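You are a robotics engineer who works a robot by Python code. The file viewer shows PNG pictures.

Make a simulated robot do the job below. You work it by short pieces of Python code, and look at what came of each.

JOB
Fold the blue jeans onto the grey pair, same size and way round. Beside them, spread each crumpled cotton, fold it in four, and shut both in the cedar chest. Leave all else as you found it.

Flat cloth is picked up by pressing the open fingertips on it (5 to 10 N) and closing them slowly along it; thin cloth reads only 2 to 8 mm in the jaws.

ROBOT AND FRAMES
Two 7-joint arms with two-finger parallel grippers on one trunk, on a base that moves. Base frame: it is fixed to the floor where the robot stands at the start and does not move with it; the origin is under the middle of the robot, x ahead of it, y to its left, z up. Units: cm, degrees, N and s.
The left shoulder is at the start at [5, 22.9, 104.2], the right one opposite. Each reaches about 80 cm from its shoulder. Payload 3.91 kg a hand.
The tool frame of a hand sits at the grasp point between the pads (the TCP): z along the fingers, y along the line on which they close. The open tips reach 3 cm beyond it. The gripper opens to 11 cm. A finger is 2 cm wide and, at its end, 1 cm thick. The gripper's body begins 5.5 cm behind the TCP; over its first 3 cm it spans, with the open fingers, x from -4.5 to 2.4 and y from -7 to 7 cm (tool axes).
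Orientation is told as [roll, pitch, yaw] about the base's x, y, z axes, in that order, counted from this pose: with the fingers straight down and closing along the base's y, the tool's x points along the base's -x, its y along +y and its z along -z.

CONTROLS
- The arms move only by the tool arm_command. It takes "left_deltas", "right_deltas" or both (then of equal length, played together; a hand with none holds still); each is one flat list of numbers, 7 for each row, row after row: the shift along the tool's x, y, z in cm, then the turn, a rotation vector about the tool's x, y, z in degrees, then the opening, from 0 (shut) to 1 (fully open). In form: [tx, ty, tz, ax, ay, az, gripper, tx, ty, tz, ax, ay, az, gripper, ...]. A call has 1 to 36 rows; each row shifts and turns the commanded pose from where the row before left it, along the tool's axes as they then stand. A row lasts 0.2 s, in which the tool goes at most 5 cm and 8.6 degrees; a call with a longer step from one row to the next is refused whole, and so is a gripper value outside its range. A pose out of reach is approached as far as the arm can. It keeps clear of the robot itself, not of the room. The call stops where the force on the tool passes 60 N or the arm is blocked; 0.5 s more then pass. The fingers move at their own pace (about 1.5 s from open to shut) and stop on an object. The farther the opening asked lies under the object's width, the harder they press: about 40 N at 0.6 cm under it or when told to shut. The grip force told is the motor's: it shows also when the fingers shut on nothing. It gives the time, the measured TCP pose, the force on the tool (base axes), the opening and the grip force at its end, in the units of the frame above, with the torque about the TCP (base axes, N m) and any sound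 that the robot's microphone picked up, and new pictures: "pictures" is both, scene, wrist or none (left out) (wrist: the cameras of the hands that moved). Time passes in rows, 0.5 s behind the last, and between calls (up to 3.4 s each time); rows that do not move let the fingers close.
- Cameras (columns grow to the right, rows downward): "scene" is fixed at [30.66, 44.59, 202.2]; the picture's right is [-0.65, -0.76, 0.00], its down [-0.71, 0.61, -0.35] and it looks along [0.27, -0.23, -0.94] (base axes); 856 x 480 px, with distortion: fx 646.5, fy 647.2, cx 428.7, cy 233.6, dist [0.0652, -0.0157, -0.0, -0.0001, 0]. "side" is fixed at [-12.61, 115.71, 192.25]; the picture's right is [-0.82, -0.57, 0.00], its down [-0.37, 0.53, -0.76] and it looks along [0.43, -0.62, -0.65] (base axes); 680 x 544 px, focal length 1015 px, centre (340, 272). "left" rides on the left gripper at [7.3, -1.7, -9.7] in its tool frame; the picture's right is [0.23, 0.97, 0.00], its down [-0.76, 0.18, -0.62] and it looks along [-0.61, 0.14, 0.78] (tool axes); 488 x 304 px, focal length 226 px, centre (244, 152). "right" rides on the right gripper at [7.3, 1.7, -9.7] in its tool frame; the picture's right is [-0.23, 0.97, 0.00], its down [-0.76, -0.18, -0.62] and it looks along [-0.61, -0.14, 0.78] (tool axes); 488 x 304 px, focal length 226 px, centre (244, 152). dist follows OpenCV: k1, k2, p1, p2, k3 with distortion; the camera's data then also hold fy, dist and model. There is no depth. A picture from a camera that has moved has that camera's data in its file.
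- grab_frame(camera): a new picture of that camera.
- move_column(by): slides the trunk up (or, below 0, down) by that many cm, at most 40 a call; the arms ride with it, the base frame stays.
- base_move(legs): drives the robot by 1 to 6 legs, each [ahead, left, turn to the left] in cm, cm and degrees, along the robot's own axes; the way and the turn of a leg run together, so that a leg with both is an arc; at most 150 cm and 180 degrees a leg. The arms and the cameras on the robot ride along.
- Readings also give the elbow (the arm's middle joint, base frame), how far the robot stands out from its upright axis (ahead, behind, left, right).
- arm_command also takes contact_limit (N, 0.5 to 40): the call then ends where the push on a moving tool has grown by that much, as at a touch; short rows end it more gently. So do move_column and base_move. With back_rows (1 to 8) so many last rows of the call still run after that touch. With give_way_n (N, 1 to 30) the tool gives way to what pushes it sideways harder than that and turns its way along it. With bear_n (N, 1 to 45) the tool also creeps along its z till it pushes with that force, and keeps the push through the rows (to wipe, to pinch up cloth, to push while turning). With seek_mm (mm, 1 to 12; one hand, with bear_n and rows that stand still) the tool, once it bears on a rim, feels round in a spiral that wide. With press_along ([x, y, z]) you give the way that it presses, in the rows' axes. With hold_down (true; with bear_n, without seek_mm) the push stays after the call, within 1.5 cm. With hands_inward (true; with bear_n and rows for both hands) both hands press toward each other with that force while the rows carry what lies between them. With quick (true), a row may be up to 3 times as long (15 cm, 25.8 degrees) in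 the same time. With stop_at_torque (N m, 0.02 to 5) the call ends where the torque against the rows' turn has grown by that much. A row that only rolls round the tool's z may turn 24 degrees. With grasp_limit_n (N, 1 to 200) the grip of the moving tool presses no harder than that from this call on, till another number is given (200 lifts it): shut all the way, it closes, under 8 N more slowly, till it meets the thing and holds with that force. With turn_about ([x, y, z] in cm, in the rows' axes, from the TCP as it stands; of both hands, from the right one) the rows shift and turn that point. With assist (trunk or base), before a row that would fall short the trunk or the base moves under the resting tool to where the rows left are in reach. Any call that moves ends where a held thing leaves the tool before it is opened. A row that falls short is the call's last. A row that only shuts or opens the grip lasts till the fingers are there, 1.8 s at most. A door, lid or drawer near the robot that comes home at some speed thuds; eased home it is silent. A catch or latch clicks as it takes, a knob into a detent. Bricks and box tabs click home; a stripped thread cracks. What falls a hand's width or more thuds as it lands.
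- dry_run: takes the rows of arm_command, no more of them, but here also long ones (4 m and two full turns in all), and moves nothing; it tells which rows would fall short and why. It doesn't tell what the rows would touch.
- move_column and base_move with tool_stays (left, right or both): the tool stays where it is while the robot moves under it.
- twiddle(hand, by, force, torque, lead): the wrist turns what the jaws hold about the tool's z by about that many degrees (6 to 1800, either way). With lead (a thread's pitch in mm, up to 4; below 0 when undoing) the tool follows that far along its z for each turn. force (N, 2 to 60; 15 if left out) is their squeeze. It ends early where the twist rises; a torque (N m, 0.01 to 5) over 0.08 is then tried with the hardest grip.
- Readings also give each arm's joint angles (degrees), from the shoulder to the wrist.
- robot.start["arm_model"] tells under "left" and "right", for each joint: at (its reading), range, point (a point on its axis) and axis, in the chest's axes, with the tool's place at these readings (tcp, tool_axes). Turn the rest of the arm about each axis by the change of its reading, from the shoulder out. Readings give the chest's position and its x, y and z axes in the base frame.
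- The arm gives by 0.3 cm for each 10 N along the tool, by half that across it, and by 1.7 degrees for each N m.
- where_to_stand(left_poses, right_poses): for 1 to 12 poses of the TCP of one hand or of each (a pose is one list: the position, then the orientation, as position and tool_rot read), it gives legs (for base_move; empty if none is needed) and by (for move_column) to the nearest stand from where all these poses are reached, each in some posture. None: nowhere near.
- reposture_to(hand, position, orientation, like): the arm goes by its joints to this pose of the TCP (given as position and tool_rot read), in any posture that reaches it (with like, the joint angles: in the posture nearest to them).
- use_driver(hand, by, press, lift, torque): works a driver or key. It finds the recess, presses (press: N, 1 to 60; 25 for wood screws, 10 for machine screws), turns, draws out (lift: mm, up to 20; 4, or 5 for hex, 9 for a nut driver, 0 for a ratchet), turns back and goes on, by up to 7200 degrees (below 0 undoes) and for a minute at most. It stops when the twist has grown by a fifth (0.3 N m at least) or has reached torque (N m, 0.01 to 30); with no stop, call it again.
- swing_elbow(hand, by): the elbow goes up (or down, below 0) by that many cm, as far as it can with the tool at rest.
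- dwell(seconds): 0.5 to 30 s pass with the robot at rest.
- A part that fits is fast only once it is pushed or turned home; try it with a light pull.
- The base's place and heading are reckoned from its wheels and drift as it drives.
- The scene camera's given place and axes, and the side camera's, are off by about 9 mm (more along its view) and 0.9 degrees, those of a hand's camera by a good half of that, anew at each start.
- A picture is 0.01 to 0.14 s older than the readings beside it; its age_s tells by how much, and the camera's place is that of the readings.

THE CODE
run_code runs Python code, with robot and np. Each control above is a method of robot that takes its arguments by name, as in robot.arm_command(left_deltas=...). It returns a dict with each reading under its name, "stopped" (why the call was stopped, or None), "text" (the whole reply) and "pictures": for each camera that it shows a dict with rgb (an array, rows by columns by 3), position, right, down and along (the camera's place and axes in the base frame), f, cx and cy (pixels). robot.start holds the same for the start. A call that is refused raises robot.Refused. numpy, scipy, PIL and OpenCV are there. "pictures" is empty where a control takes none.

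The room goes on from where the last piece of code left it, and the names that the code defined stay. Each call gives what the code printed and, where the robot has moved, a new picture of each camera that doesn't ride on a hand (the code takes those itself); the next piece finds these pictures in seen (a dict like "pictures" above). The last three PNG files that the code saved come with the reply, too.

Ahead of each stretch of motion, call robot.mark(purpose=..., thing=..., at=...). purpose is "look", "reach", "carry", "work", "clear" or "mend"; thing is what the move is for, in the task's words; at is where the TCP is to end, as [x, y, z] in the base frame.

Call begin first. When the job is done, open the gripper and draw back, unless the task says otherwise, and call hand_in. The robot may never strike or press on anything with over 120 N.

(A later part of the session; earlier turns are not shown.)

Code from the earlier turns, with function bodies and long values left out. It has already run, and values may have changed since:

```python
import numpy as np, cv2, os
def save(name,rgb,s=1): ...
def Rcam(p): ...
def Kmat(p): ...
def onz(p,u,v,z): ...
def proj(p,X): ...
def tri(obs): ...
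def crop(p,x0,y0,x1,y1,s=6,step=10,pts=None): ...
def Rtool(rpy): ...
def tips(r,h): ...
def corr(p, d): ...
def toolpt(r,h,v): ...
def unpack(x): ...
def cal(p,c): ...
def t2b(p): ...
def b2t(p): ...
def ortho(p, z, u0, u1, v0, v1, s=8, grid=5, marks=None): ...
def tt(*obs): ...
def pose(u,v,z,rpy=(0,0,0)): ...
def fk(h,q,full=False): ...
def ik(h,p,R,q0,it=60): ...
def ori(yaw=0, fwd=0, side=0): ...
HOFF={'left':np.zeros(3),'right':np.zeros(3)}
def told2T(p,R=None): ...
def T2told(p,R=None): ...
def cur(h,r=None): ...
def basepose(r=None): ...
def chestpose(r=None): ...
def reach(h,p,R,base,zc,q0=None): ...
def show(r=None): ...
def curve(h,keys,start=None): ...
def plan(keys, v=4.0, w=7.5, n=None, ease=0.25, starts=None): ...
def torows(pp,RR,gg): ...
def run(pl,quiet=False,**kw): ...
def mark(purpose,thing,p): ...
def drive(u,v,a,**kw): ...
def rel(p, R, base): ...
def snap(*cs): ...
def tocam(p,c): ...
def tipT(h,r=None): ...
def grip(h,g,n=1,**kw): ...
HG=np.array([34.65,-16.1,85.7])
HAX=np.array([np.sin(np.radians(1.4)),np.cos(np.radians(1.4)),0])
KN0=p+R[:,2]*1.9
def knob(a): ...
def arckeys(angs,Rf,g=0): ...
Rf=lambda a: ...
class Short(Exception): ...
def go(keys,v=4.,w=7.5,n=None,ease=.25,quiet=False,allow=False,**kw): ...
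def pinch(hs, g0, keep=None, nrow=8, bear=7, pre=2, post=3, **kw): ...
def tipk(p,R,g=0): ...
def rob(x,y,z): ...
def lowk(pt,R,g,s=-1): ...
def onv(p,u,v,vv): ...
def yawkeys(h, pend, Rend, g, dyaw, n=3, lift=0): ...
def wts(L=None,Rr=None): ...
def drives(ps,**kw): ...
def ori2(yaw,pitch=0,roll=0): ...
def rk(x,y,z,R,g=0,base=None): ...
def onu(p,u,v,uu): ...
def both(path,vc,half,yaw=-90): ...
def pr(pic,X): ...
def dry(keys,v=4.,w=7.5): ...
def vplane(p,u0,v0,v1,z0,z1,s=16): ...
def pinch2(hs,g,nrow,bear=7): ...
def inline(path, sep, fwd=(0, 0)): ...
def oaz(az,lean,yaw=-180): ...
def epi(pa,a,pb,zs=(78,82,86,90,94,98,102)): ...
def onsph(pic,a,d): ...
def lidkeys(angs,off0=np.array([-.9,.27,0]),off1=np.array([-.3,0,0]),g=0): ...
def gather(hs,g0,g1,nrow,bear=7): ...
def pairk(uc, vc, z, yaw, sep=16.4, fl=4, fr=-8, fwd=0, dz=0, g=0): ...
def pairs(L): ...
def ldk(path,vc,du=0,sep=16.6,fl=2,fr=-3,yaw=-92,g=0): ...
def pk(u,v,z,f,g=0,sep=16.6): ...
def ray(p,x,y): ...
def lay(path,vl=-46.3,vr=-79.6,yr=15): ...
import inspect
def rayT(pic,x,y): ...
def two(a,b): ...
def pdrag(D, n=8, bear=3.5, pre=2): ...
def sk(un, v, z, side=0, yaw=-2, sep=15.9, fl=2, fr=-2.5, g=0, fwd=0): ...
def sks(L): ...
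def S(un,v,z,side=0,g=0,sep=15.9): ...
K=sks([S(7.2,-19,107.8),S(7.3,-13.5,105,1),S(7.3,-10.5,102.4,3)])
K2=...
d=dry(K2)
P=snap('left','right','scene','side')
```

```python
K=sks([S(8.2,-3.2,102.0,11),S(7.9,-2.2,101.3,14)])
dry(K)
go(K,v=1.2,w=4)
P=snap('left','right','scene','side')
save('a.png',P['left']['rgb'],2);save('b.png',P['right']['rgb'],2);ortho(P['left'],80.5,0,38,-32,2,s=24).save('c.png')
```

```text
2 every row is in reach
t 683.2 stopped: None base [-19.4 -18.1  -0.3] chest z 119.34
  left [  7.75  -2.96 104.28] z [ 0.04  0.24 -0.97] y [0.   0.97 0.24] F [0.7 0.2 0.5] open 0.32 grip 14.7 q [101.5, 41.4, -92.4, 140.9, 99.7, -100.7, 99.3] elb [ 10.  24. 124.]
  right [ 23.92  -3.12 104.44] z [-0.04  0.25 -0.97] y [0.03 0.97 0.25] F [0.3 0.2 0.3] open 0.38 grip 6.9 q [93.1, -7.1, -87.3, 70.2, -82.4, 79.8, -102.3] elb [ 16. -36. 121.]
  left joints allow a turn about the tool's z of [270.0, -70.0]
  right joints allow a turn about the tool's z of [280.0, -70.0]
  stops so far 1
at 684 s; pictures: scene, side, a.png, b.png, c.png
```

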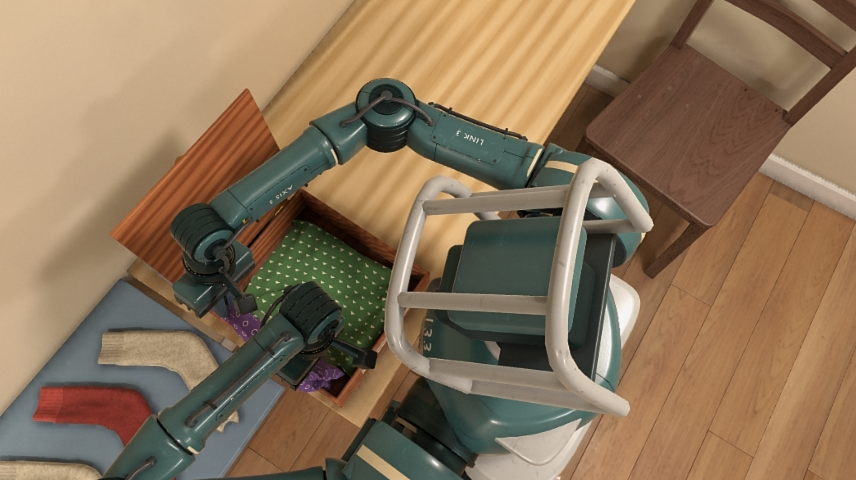

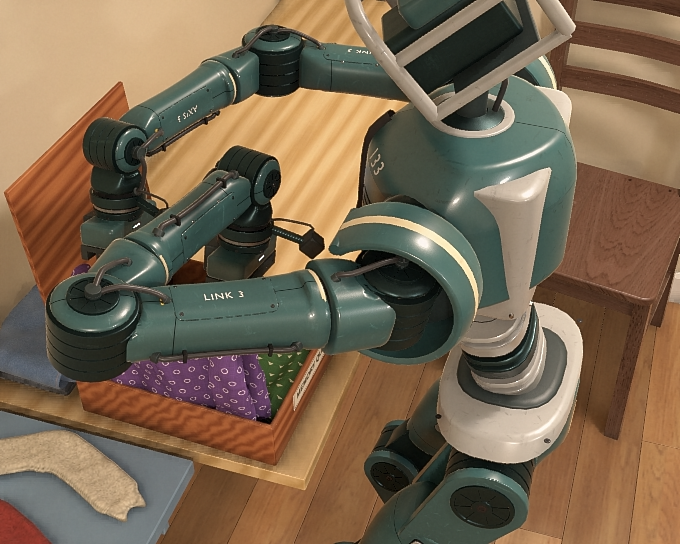

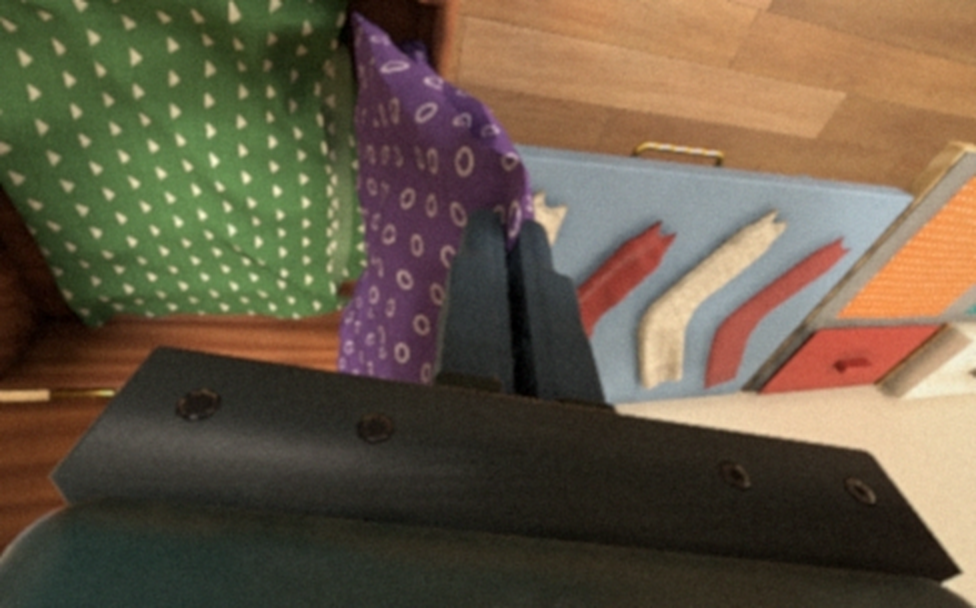

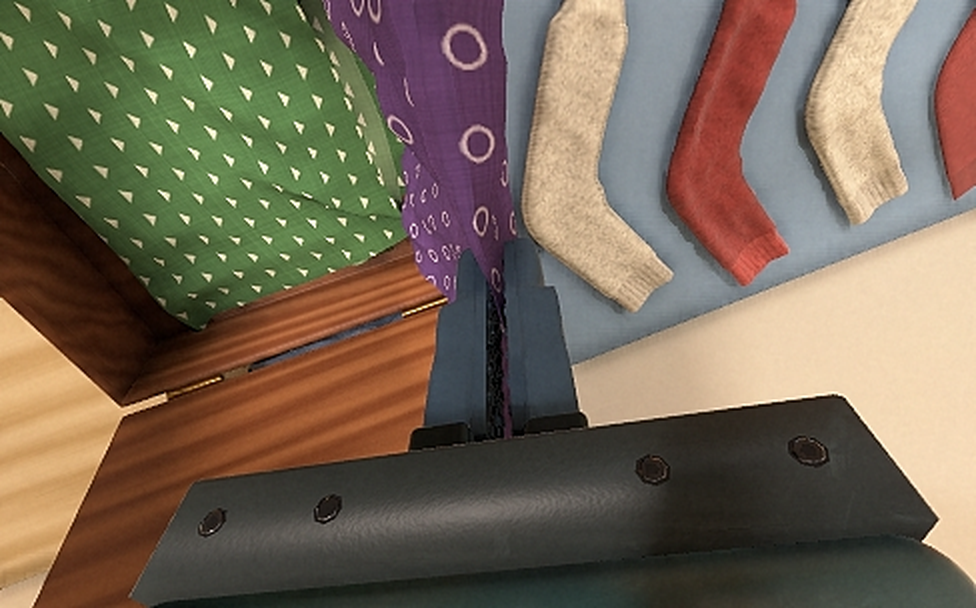

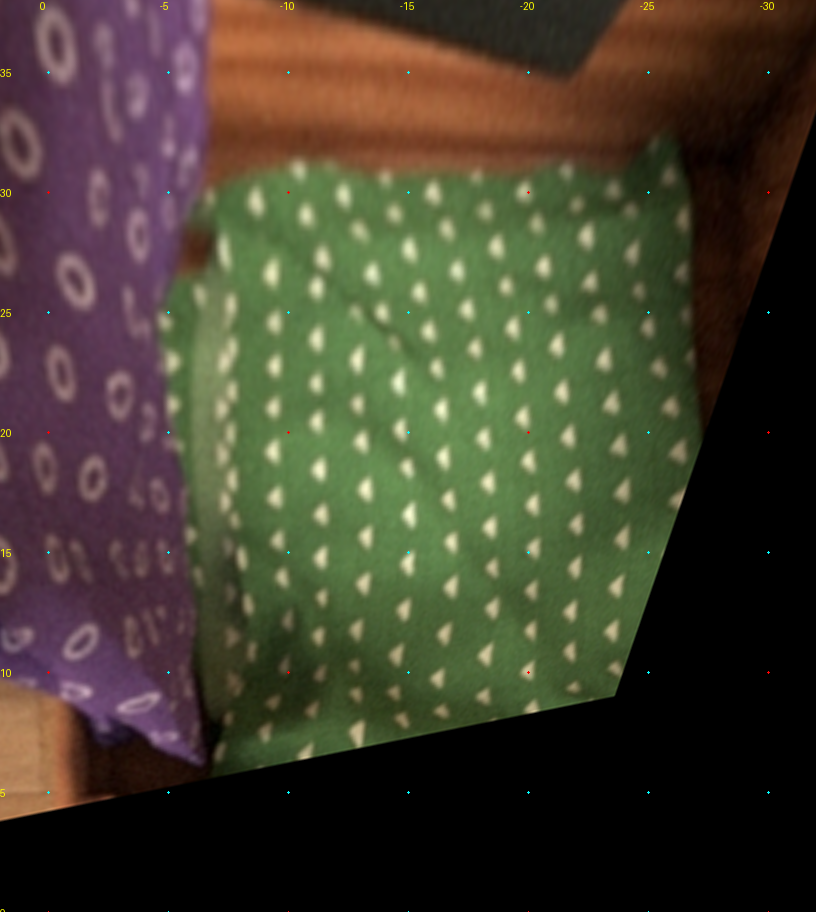

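```python
K=sks([S(7.7,-2.8,99.6,14),S(7.6,-5.5,98.5,15),S(7.6,-9.5,96.5,16),S(7.6,-15.5,91.8,16),S(7.6,-21,86.3,12),S(7.6,-25,82.6,4)])
dry(K)
go(K,v=1.7)
P=snap('left','right','scene','side')
save('a.png',P['left']['rgb'],2);save('b.png',P['right']['rgb'],2);crop(P['scene'],200,180,440,420,s=4).save('c.png')
```

```text
10 every row is in reach
t 688.9 stopped: None base [-19.4 -18.1  -0.3] chest z 119.29
  left [  7.52 -25.09  85.53] z [ 0.03  0.07 -1.  ] y [0.   1.   0.07] F [0.5 0.4 0.4] open 0.32 grip 14.6 q [77.3, -0.2, -108.2, 106.8, 71.8, -81.4, 111.5] elb [ 16.   2. 112.]
  right [ 23.67 -25.42  85.99] z [-0.04  0.07 -1.  ] y [0.01 1.   0.07] F [0.3 0.9 0.1] open 0.38 grip 6.6 q [80.0, 24.5, -103.3, 94.5, -97.2, 70.6, -108.5] elb [ 14. -52. 114.]
  left joints allow a turn about the tool's z of [280.0, -80.0]
  right joints allow a turn about the tool's z of [280.0, -60.0]
  stops so far 1
at 689 s; pictures: scene, side, a.png, b.png, c.png
```

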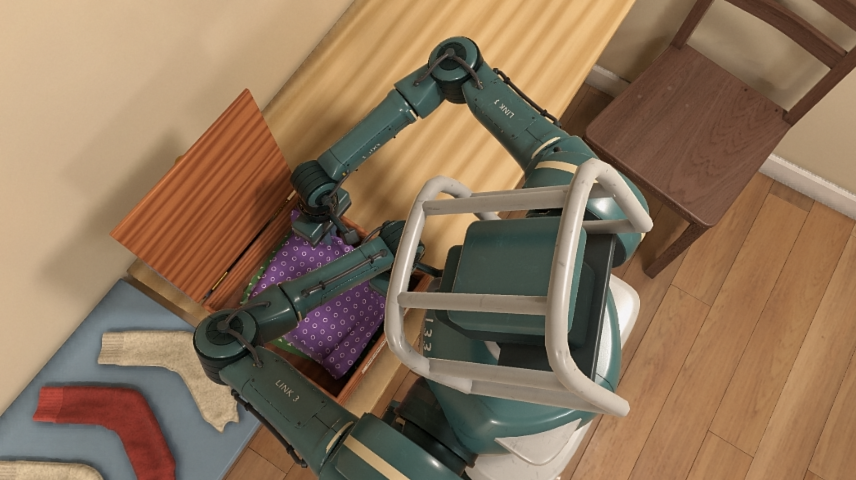

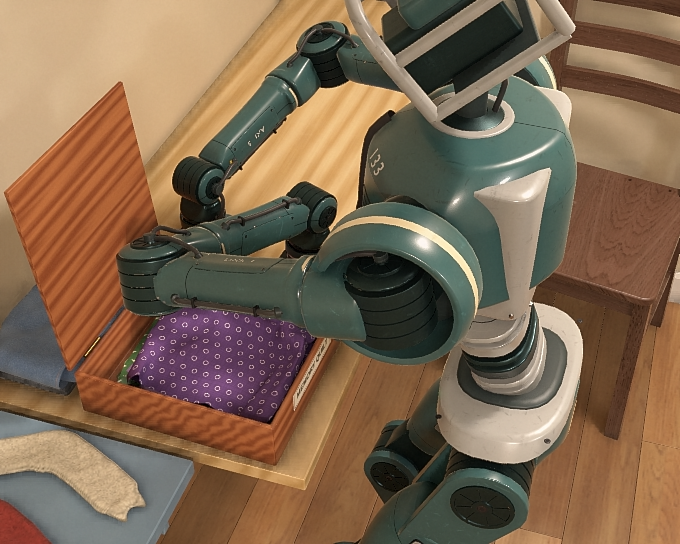

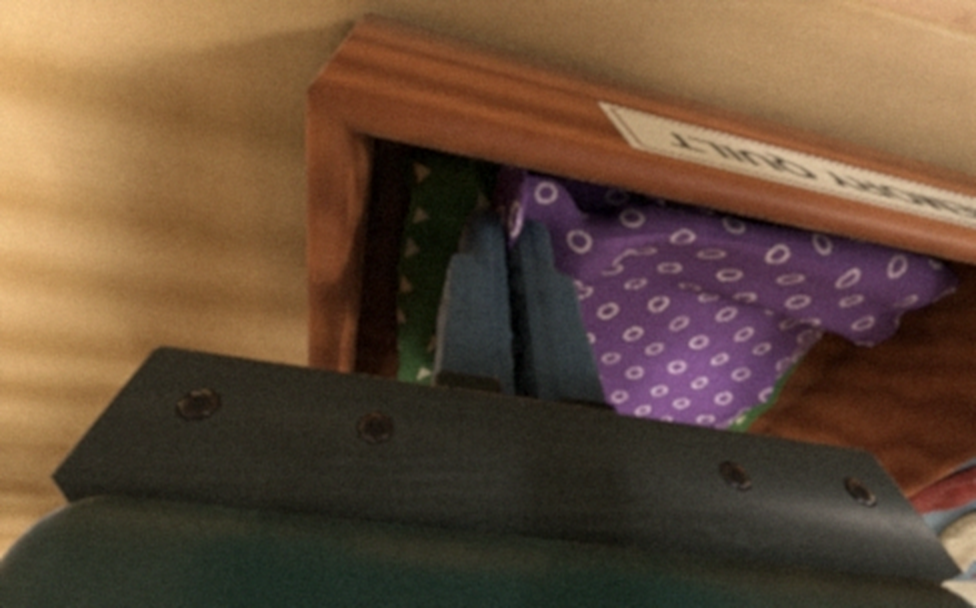

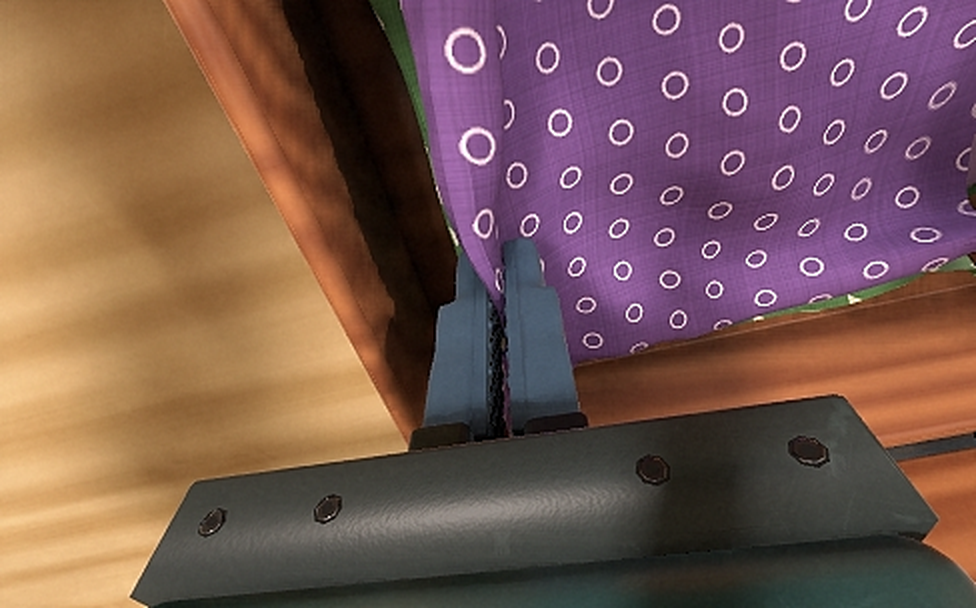

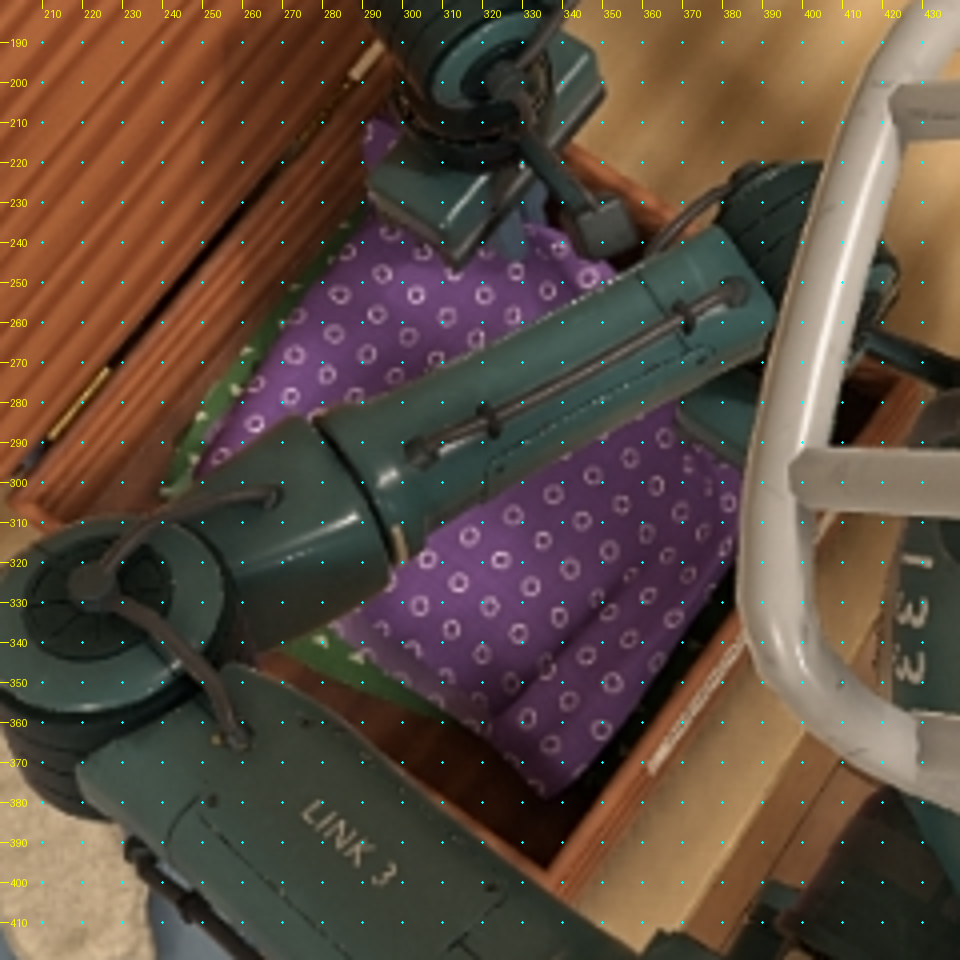

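```python
mark('clear','purple cotton',[23,-22,97])
K=sks([S(7.6,-24.4,82.5,3,g=.33)])
go(K,n=3,quiet=True)
show()
go(sks([S(7.6,-24.4,87.5,3,g=.33),S(7.6,-22.5,94,2,g=.36,sep=16.6)]),v=2.5)
P=snap('left','right','scene','side')
save('a.png',P['left']['rgb'],2);save('b.png',P['right']['rgb'],2);crop(P['scene'],200,180,440,420,s=4).save('c.png')
print(Rf.round(2));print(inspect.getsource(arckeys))
```

```text
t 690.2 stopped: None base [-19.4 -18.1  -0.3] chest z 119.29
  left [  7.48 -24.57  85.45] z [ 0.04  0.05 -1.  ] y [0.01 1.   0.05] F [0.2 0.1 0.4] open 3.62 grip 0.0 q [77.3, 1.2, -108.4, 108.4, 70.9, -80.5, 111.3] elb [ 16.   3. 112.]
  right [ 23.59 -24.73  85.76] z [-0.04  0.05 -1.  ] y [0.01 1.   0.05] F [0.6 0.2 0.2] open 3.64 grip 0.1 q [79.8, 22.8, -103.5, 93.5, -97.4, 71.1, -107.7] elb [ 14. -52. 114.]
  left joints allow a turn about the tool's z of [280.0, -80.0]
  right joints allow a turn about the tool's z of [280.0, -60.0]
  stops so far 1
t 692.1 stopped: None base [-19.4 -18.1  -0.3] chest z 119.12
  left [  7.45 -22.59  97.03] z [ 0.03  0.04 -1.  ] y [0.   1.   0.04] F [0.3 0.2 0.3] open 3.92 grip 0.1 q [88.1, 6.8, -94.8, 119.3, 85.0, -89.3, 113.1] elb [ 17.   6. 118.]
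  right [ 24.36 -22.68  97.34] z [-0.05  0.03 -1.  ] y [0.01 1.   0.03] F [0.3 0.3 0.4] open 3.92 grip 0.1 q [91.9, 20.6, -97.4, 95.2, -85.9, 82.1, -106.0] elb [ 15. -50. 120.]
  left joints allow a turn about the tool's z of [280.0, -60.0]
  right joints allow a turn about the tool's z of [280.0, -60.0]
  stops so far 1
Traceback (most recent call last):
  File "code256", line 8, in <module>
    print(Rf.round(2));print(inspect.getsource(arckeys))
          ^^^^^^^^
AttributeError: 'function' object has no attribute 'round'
at 692 s; pictures: scene, side, a.png, b.png, c.png
```

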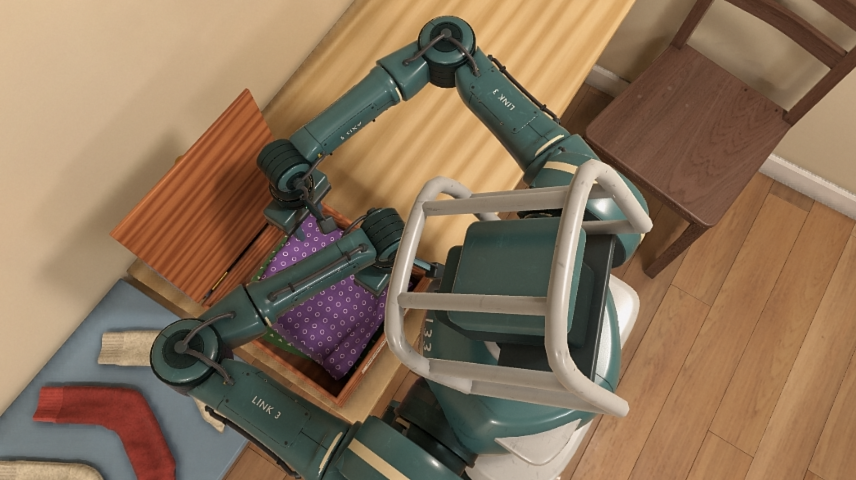

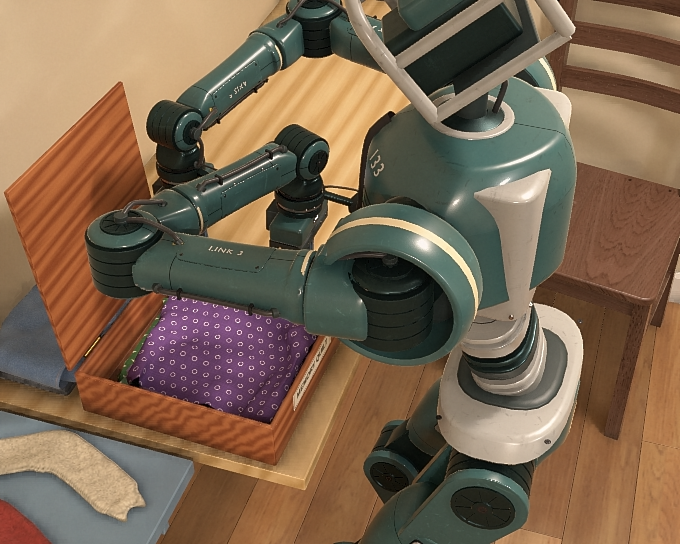

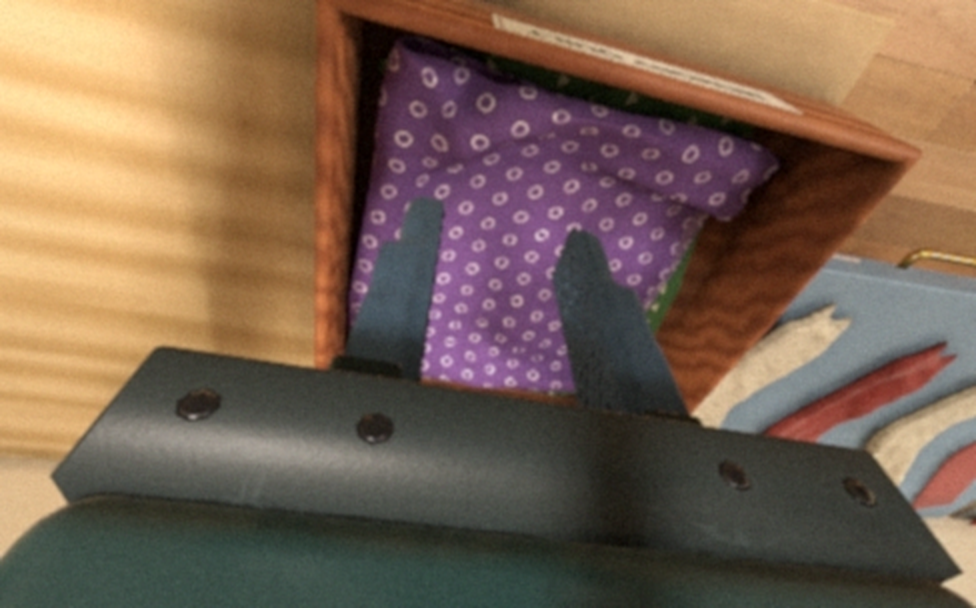

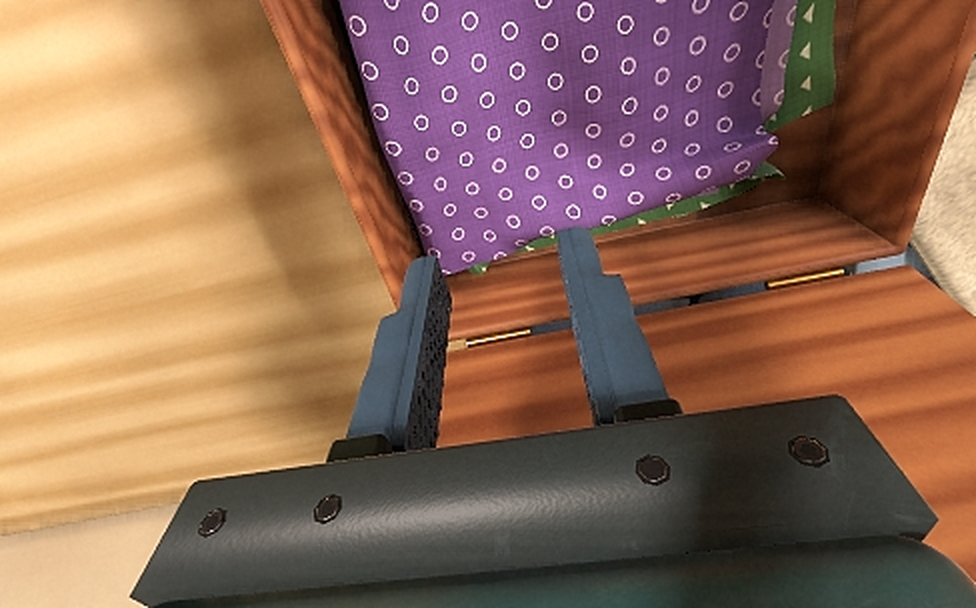

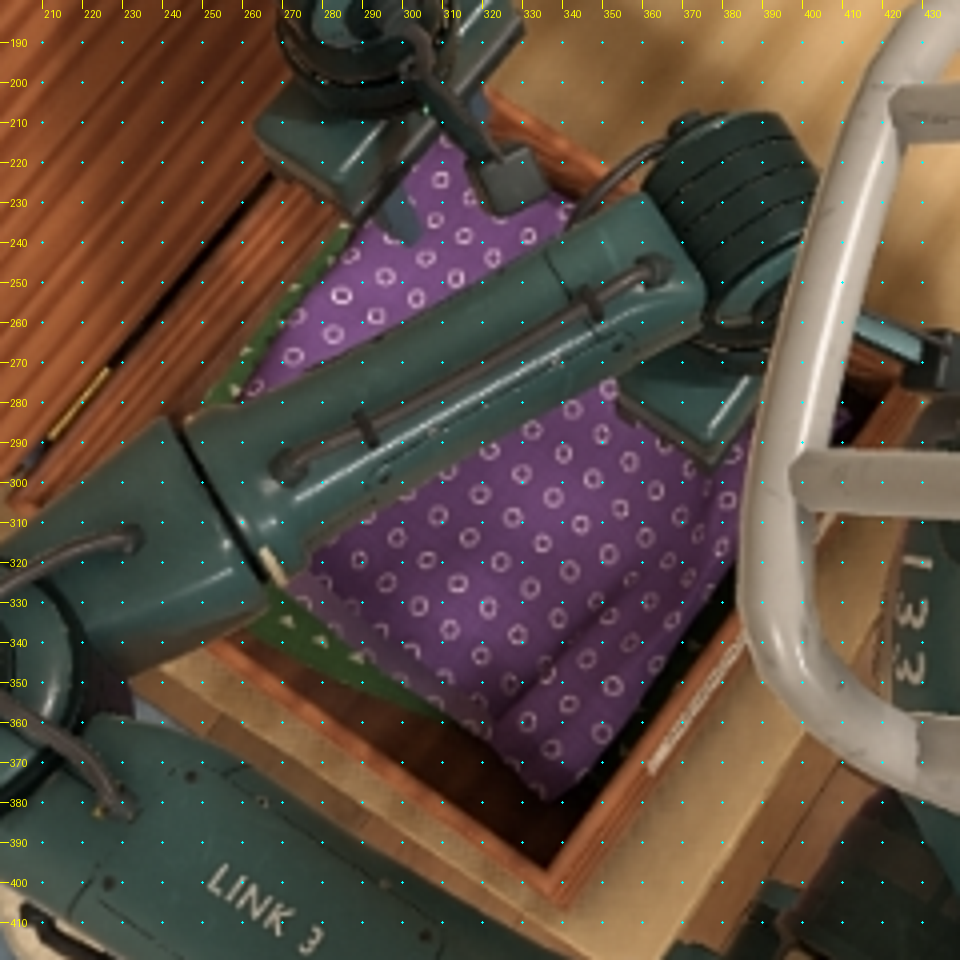

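```python
ortho(P['left'],82,0,38,-33,1,s=24).save('a.png');ortho(P['right'],82,0,38,-33,1,s=24).save('b.png');crop(P['side'],100,280,340,440,s=5).save('c.png')
print(HG,HAX,KN0,knob(0),knob(95))
for k in lidkeys([0,10,30,50,70,95],np.zeros(3),np.zeros(3)): print(k[0].round(2),k[1][:,2].round(2),k[1][:,1].round(2))
```

```text
[ 34.65 -16.1   85.7 ] [0.02443218 0.99970149 0.        ] [ 39.51951446 -16.24626888 113.57389338] [ 39.51951446 -16.24626888 113.57389338] [  6.46533417 -15.43844211  88.12372661]
[ 39.49 -16.35 115.47] [ 0.02  0.05 -1.  ] [-0.    1.    0.05]
[ 34.57 -16.2  115.89] [ 0.02  0.04 -1.  ] [0.01 1.   0.04]
[ 24.9  -15.91 114.17] [ 0.02  0.01 -1.  ] [0.02 1.   0.01]
[ 16.4  -15.68 109.25] [ 0.02  0.   -1.  ] [0.02 1.   0.  ]
[ 10.1  -15.53 101.71] [ 0.02  0.   -1.  ] [0.02 1.   0.  ]
[  6.43 -15.44  90.02] [ 0.02  0.   -1.  ] [0.02 1.   0.  ]
at 692 s; pictures: a.png, b.png, c.png
```

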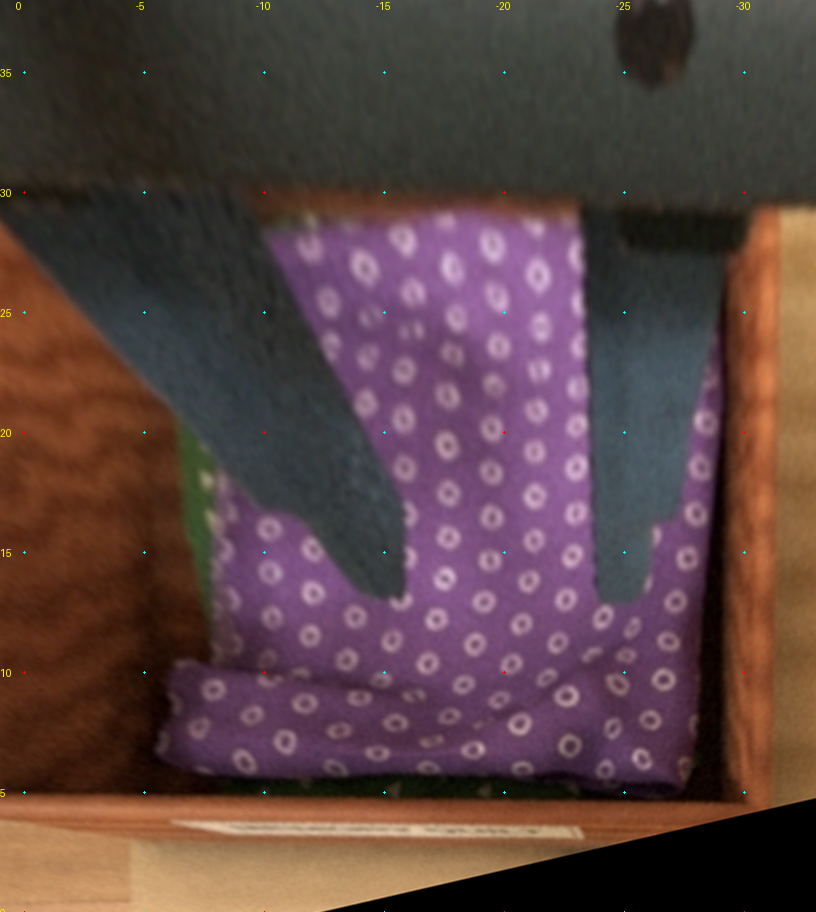

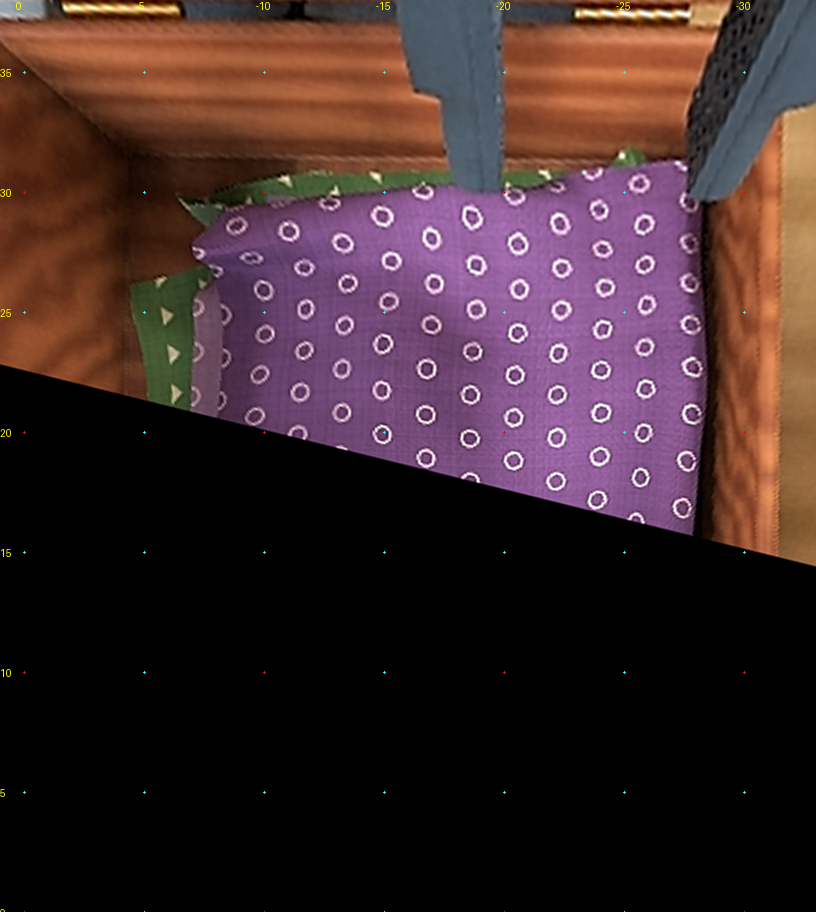

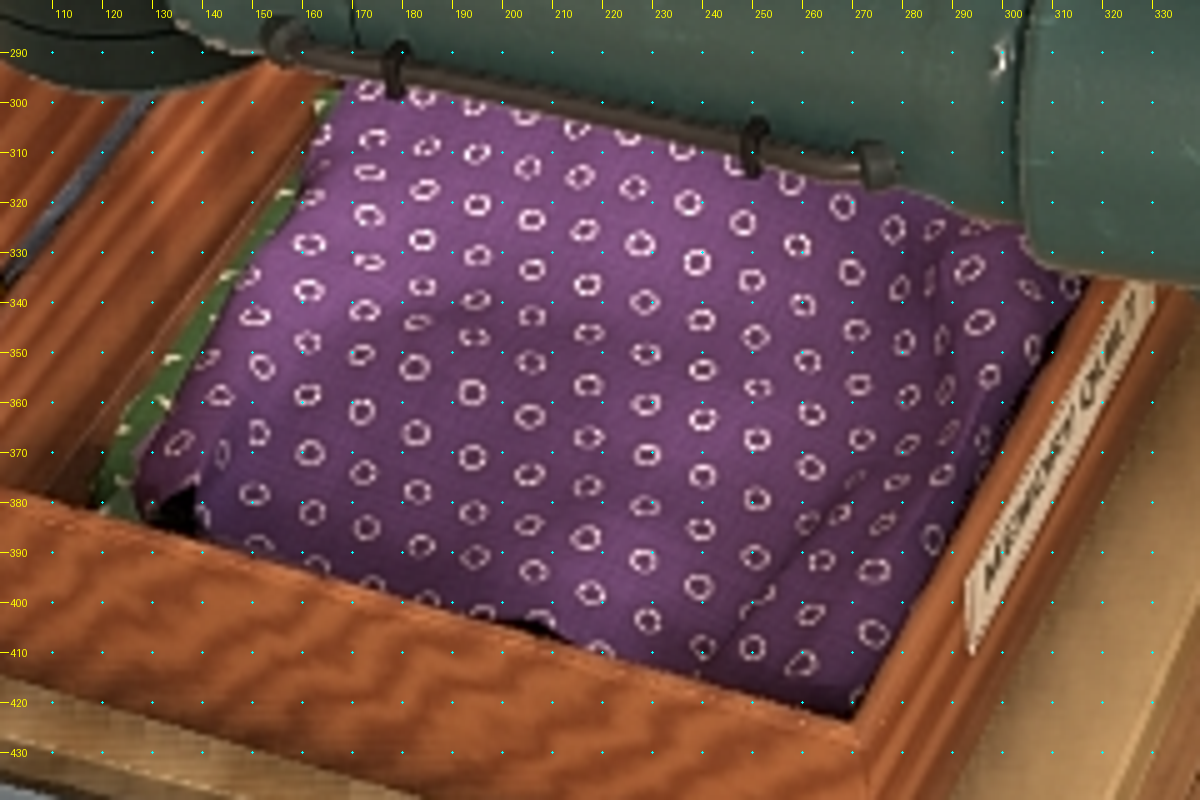

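```python
HOFF['left']=np.array([.85,-.75,0]);HOFF['right']=np.array([.8,-.9,0])
for c,h in (('side','left'),('scene','right'),('scene','left')):
    print(c,h,pr(P[c],tipT(h)).round(1).tolist())
crop(P['scene'],270,200,340,260,s=12,pts=pr(P['scene'],tipT('right'))).save('a.png')
crop(P['scene'],150,130,220,190,s=12,pts=[pr(P['scene'],knob(0))]).save('b.png')
Rk=ori(-1.4,0,0)
for h in ('left','right'):
    K={h:[tipk([25,-18,112],Rk,.36),tipk([32,-16.5,120],Rk,.36),tipk([40.2,-16.2,119],Rk,.36),tipk([40,-16.2,112.7],Rk,.36)]}
    if h=='left': K['right']=[tipk([20,-34,98],Rk,.36),tipk([15,-42,98],Rk,.36),tipk([12,-48,98],Rk,.36),tipk([12,-48,98],Rk,.36)]
    else: K['left']=[tipk([7,-12,96],Rk,.36),tipk([7,-2,96],Rk,.36),tipk([7,6,96],Rk,.36),tipk([7,6,96],Rk,.36)]
    dry(K)
```

```text
side left [[300.0, 288.3], [297.6, 292.5], [287.0, 285.2], [284.6, 289.4], [309.0, 272.3], [311.3, 268.2], [296.3, 269.2], [298.6, 265.2]]
scene right [[306.1, 240.2], [302.6, 244.6], [297.0, 234.6], [293.5, 239.0], [319.4, 223.1], [322.7, 218.8], [310.4, 217.6], [313.7, 213.4]]
scene left [[383.4, 291.5], [380.2, 296.2], [373.8, 285.4], [370.5, 290.0], [396.0, 273.4], [399.1, 268.9], [386.4, 267.4], [389.6, 262.9]]
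17 every row is in reach
15 left hand would fall short: row 9, 10, 11 (row 9: joint 4 at its end (1 is at the shoulder); short by 2.0 cm and 0.0 degrees; the last pose is in reach with the trunk moved by -15.0 cm; with assist the robot looks for a place from which the rows are in reach)
right hand would fall short: row 11 (row 11: the arm is stretched; short by 2.4 cm and 0.0 degrees; the last pose is in reach with the trunk moved by 5.0 cm; with assist the robot looks for a place from which the rows are in reach)
at 692 s; pictures: scene, side, a.png, b.png
```

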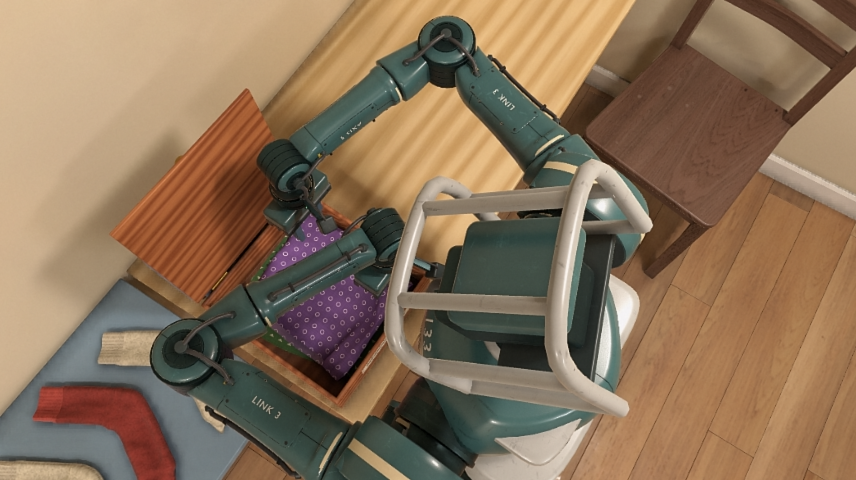

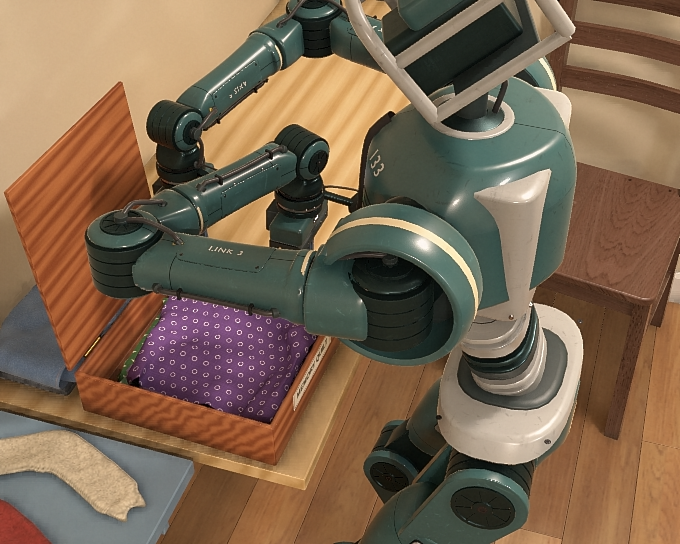

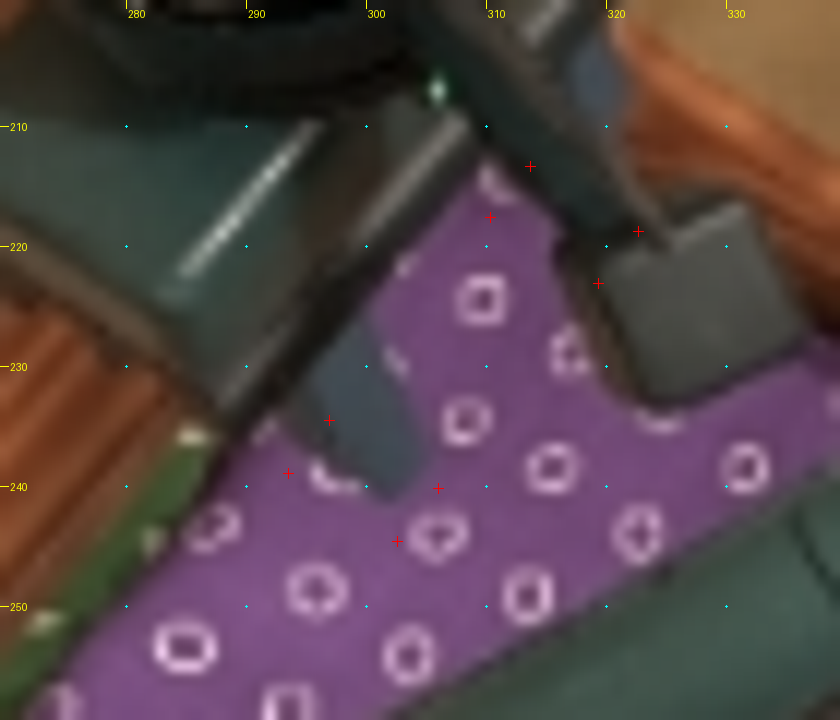

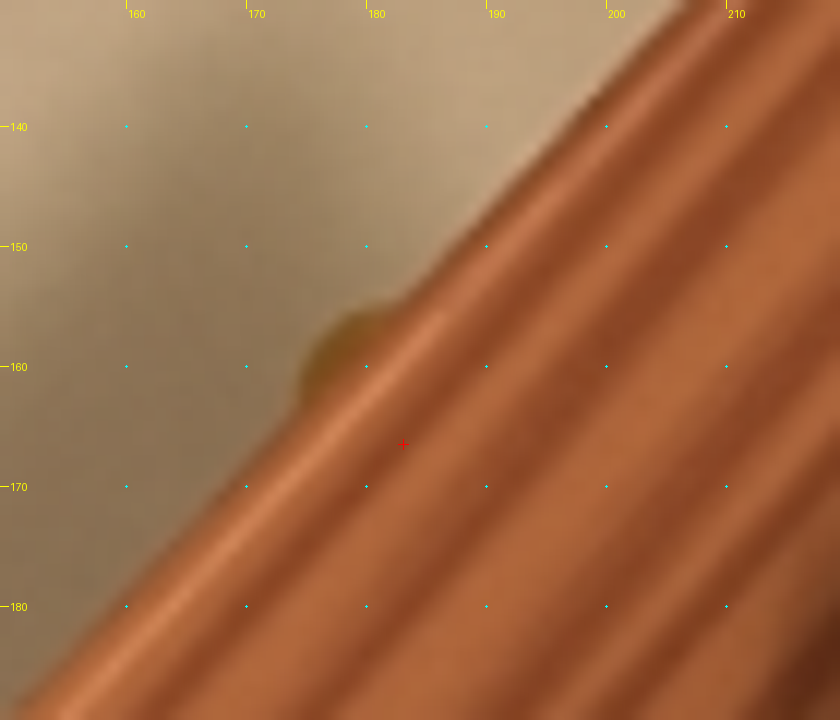

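```python
Rk=ori(-1.4,0,0)
K={'left':[tipk([14,-20,106],Rk,.36),tipk([26,-17,118],Rk,.38),tipk([33,-16.4,120.3],Rk,.4),tipk([40.3,-16.3,119.3],Rk,.4)],
   'right':[tipk([23,-36,98],Rk,.5),tipk([18,-47,98],Rk,.7),tipk([16,-50,98],Rk,.9),tipk([15,-52,98],Rk,1)]}
d=dry(K)
assert 'every row' in d['text']
mark('reach','knob of the cedar chest lid',[40.3,-16.3,122.3])
go(K,v=4)
P=snap('left','right','scene','side')
crop(P['left'],170,30,340,190,s=6,pts=[pr(P['left'],knob(0)-HOFF['left']*0)]).save('a.png')
crop(P['scene'],130,110,230,200,s=10,pts=pr(P['scene'],tipT('left'))).save('b.png')
crop(P['side'],0,40,130,170,s=8,pts=pr(P['side'],tipT('left'))).save('c.png')
```

```text
16 left hand would fall short: row 16 (row 16: the arm is stretched; short by 0.4 cm and 0.0 degrees; the last pose is in reach with the trunk moved by 5.0 cm; with assist the robot looks for a place from which the rows are in reach)
Traceback (most recent call last):
  File "code259", line 5, in <module>
    assert 'every row' in d['text']
           ^^^^^^^^^^^^^^^^^^^^^^^^
AssertionError
at 692 s; pictures: scene, side
```

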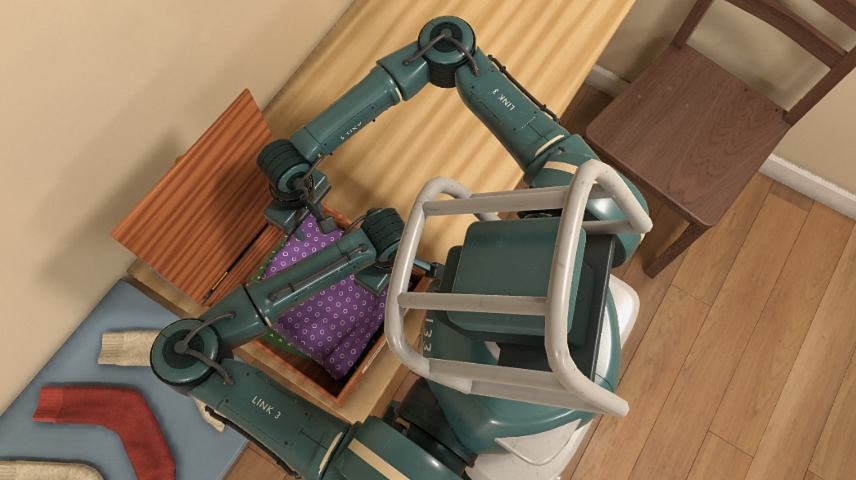

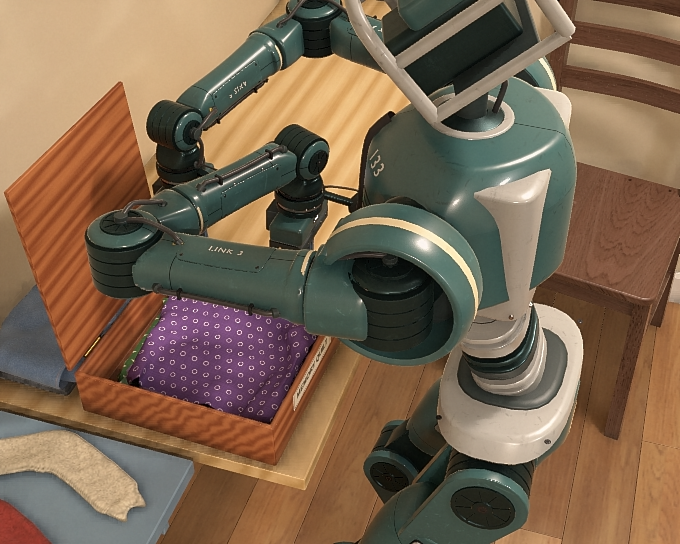

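```python
Rh=ori(-1.4,5,-2)
K['left']=[tipk([14,-20,106],Rk,.36),tipk([26,-17,118],ori(-1.4,3,-1),.38),tipk([33,-16.4,120.3],Rh,.4),tipk([40.3,-16.3,119.3],Rh,.4)]
K2={'left':K['left']+[tipk([40.2,-16.4,112.7],ori(-1.4,1,0),.4)],'right':K['right']+[K['right'][-1]]}
d=dry(K2)
assert 'every row' in d['text']
mark('reach','knob of the cedar chest lid',[40,-16.3,122.3])
go(K,v=4)
P=snap('left','right','scene','side')
crop(P['left'],170,30,340,190,s=6,pts=[pr(P['left'],knob(0))]).save('a.png')
crop(P['scene'],110,90,230,200,s=9,pts=pr(P['scene'],tipT('left'))).save('b.png')
crop(P['side'],0,40,130,170,s=8,pts=pr(P['side'],tipT('left'))).save('c.png')
```

```text
18 every row is in reach
t 695.7 stopped: None base [-19.4 -18.1  -0.3] chest z 119.28
  left [ 39.96 -16.21 122.37] z [ 0.09 -0.04 -1.  ] y [ 0.03  1.   -0.03] F [0.3 0.2 0.5] open 4.22 grip 0.1 q [112.4, -1.9, -88.1, 34.2, 100.3, -103.7, 36.9] elb [ 14.   1. 131.]
  right [ 14.99 -52.08 100.89] z [ 0.  0. -1.] y [0.03 1.   0.  ] F [0.3 0.5 0.2] open 11.0 grip 0.1 q [97.3, 80.7, -96.7, 127.2, -88.6, 89.7, -132.5] elb [ -8. -71. 120.]
  left joints allow a turn about the tool's z of [210.0, -130.0]
  right joints allow a turn about the tool's z of [300.0, -40.0]
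  stops so far 1
at 696 s; pictures: scene, side, a.png, b.png, c.png
```

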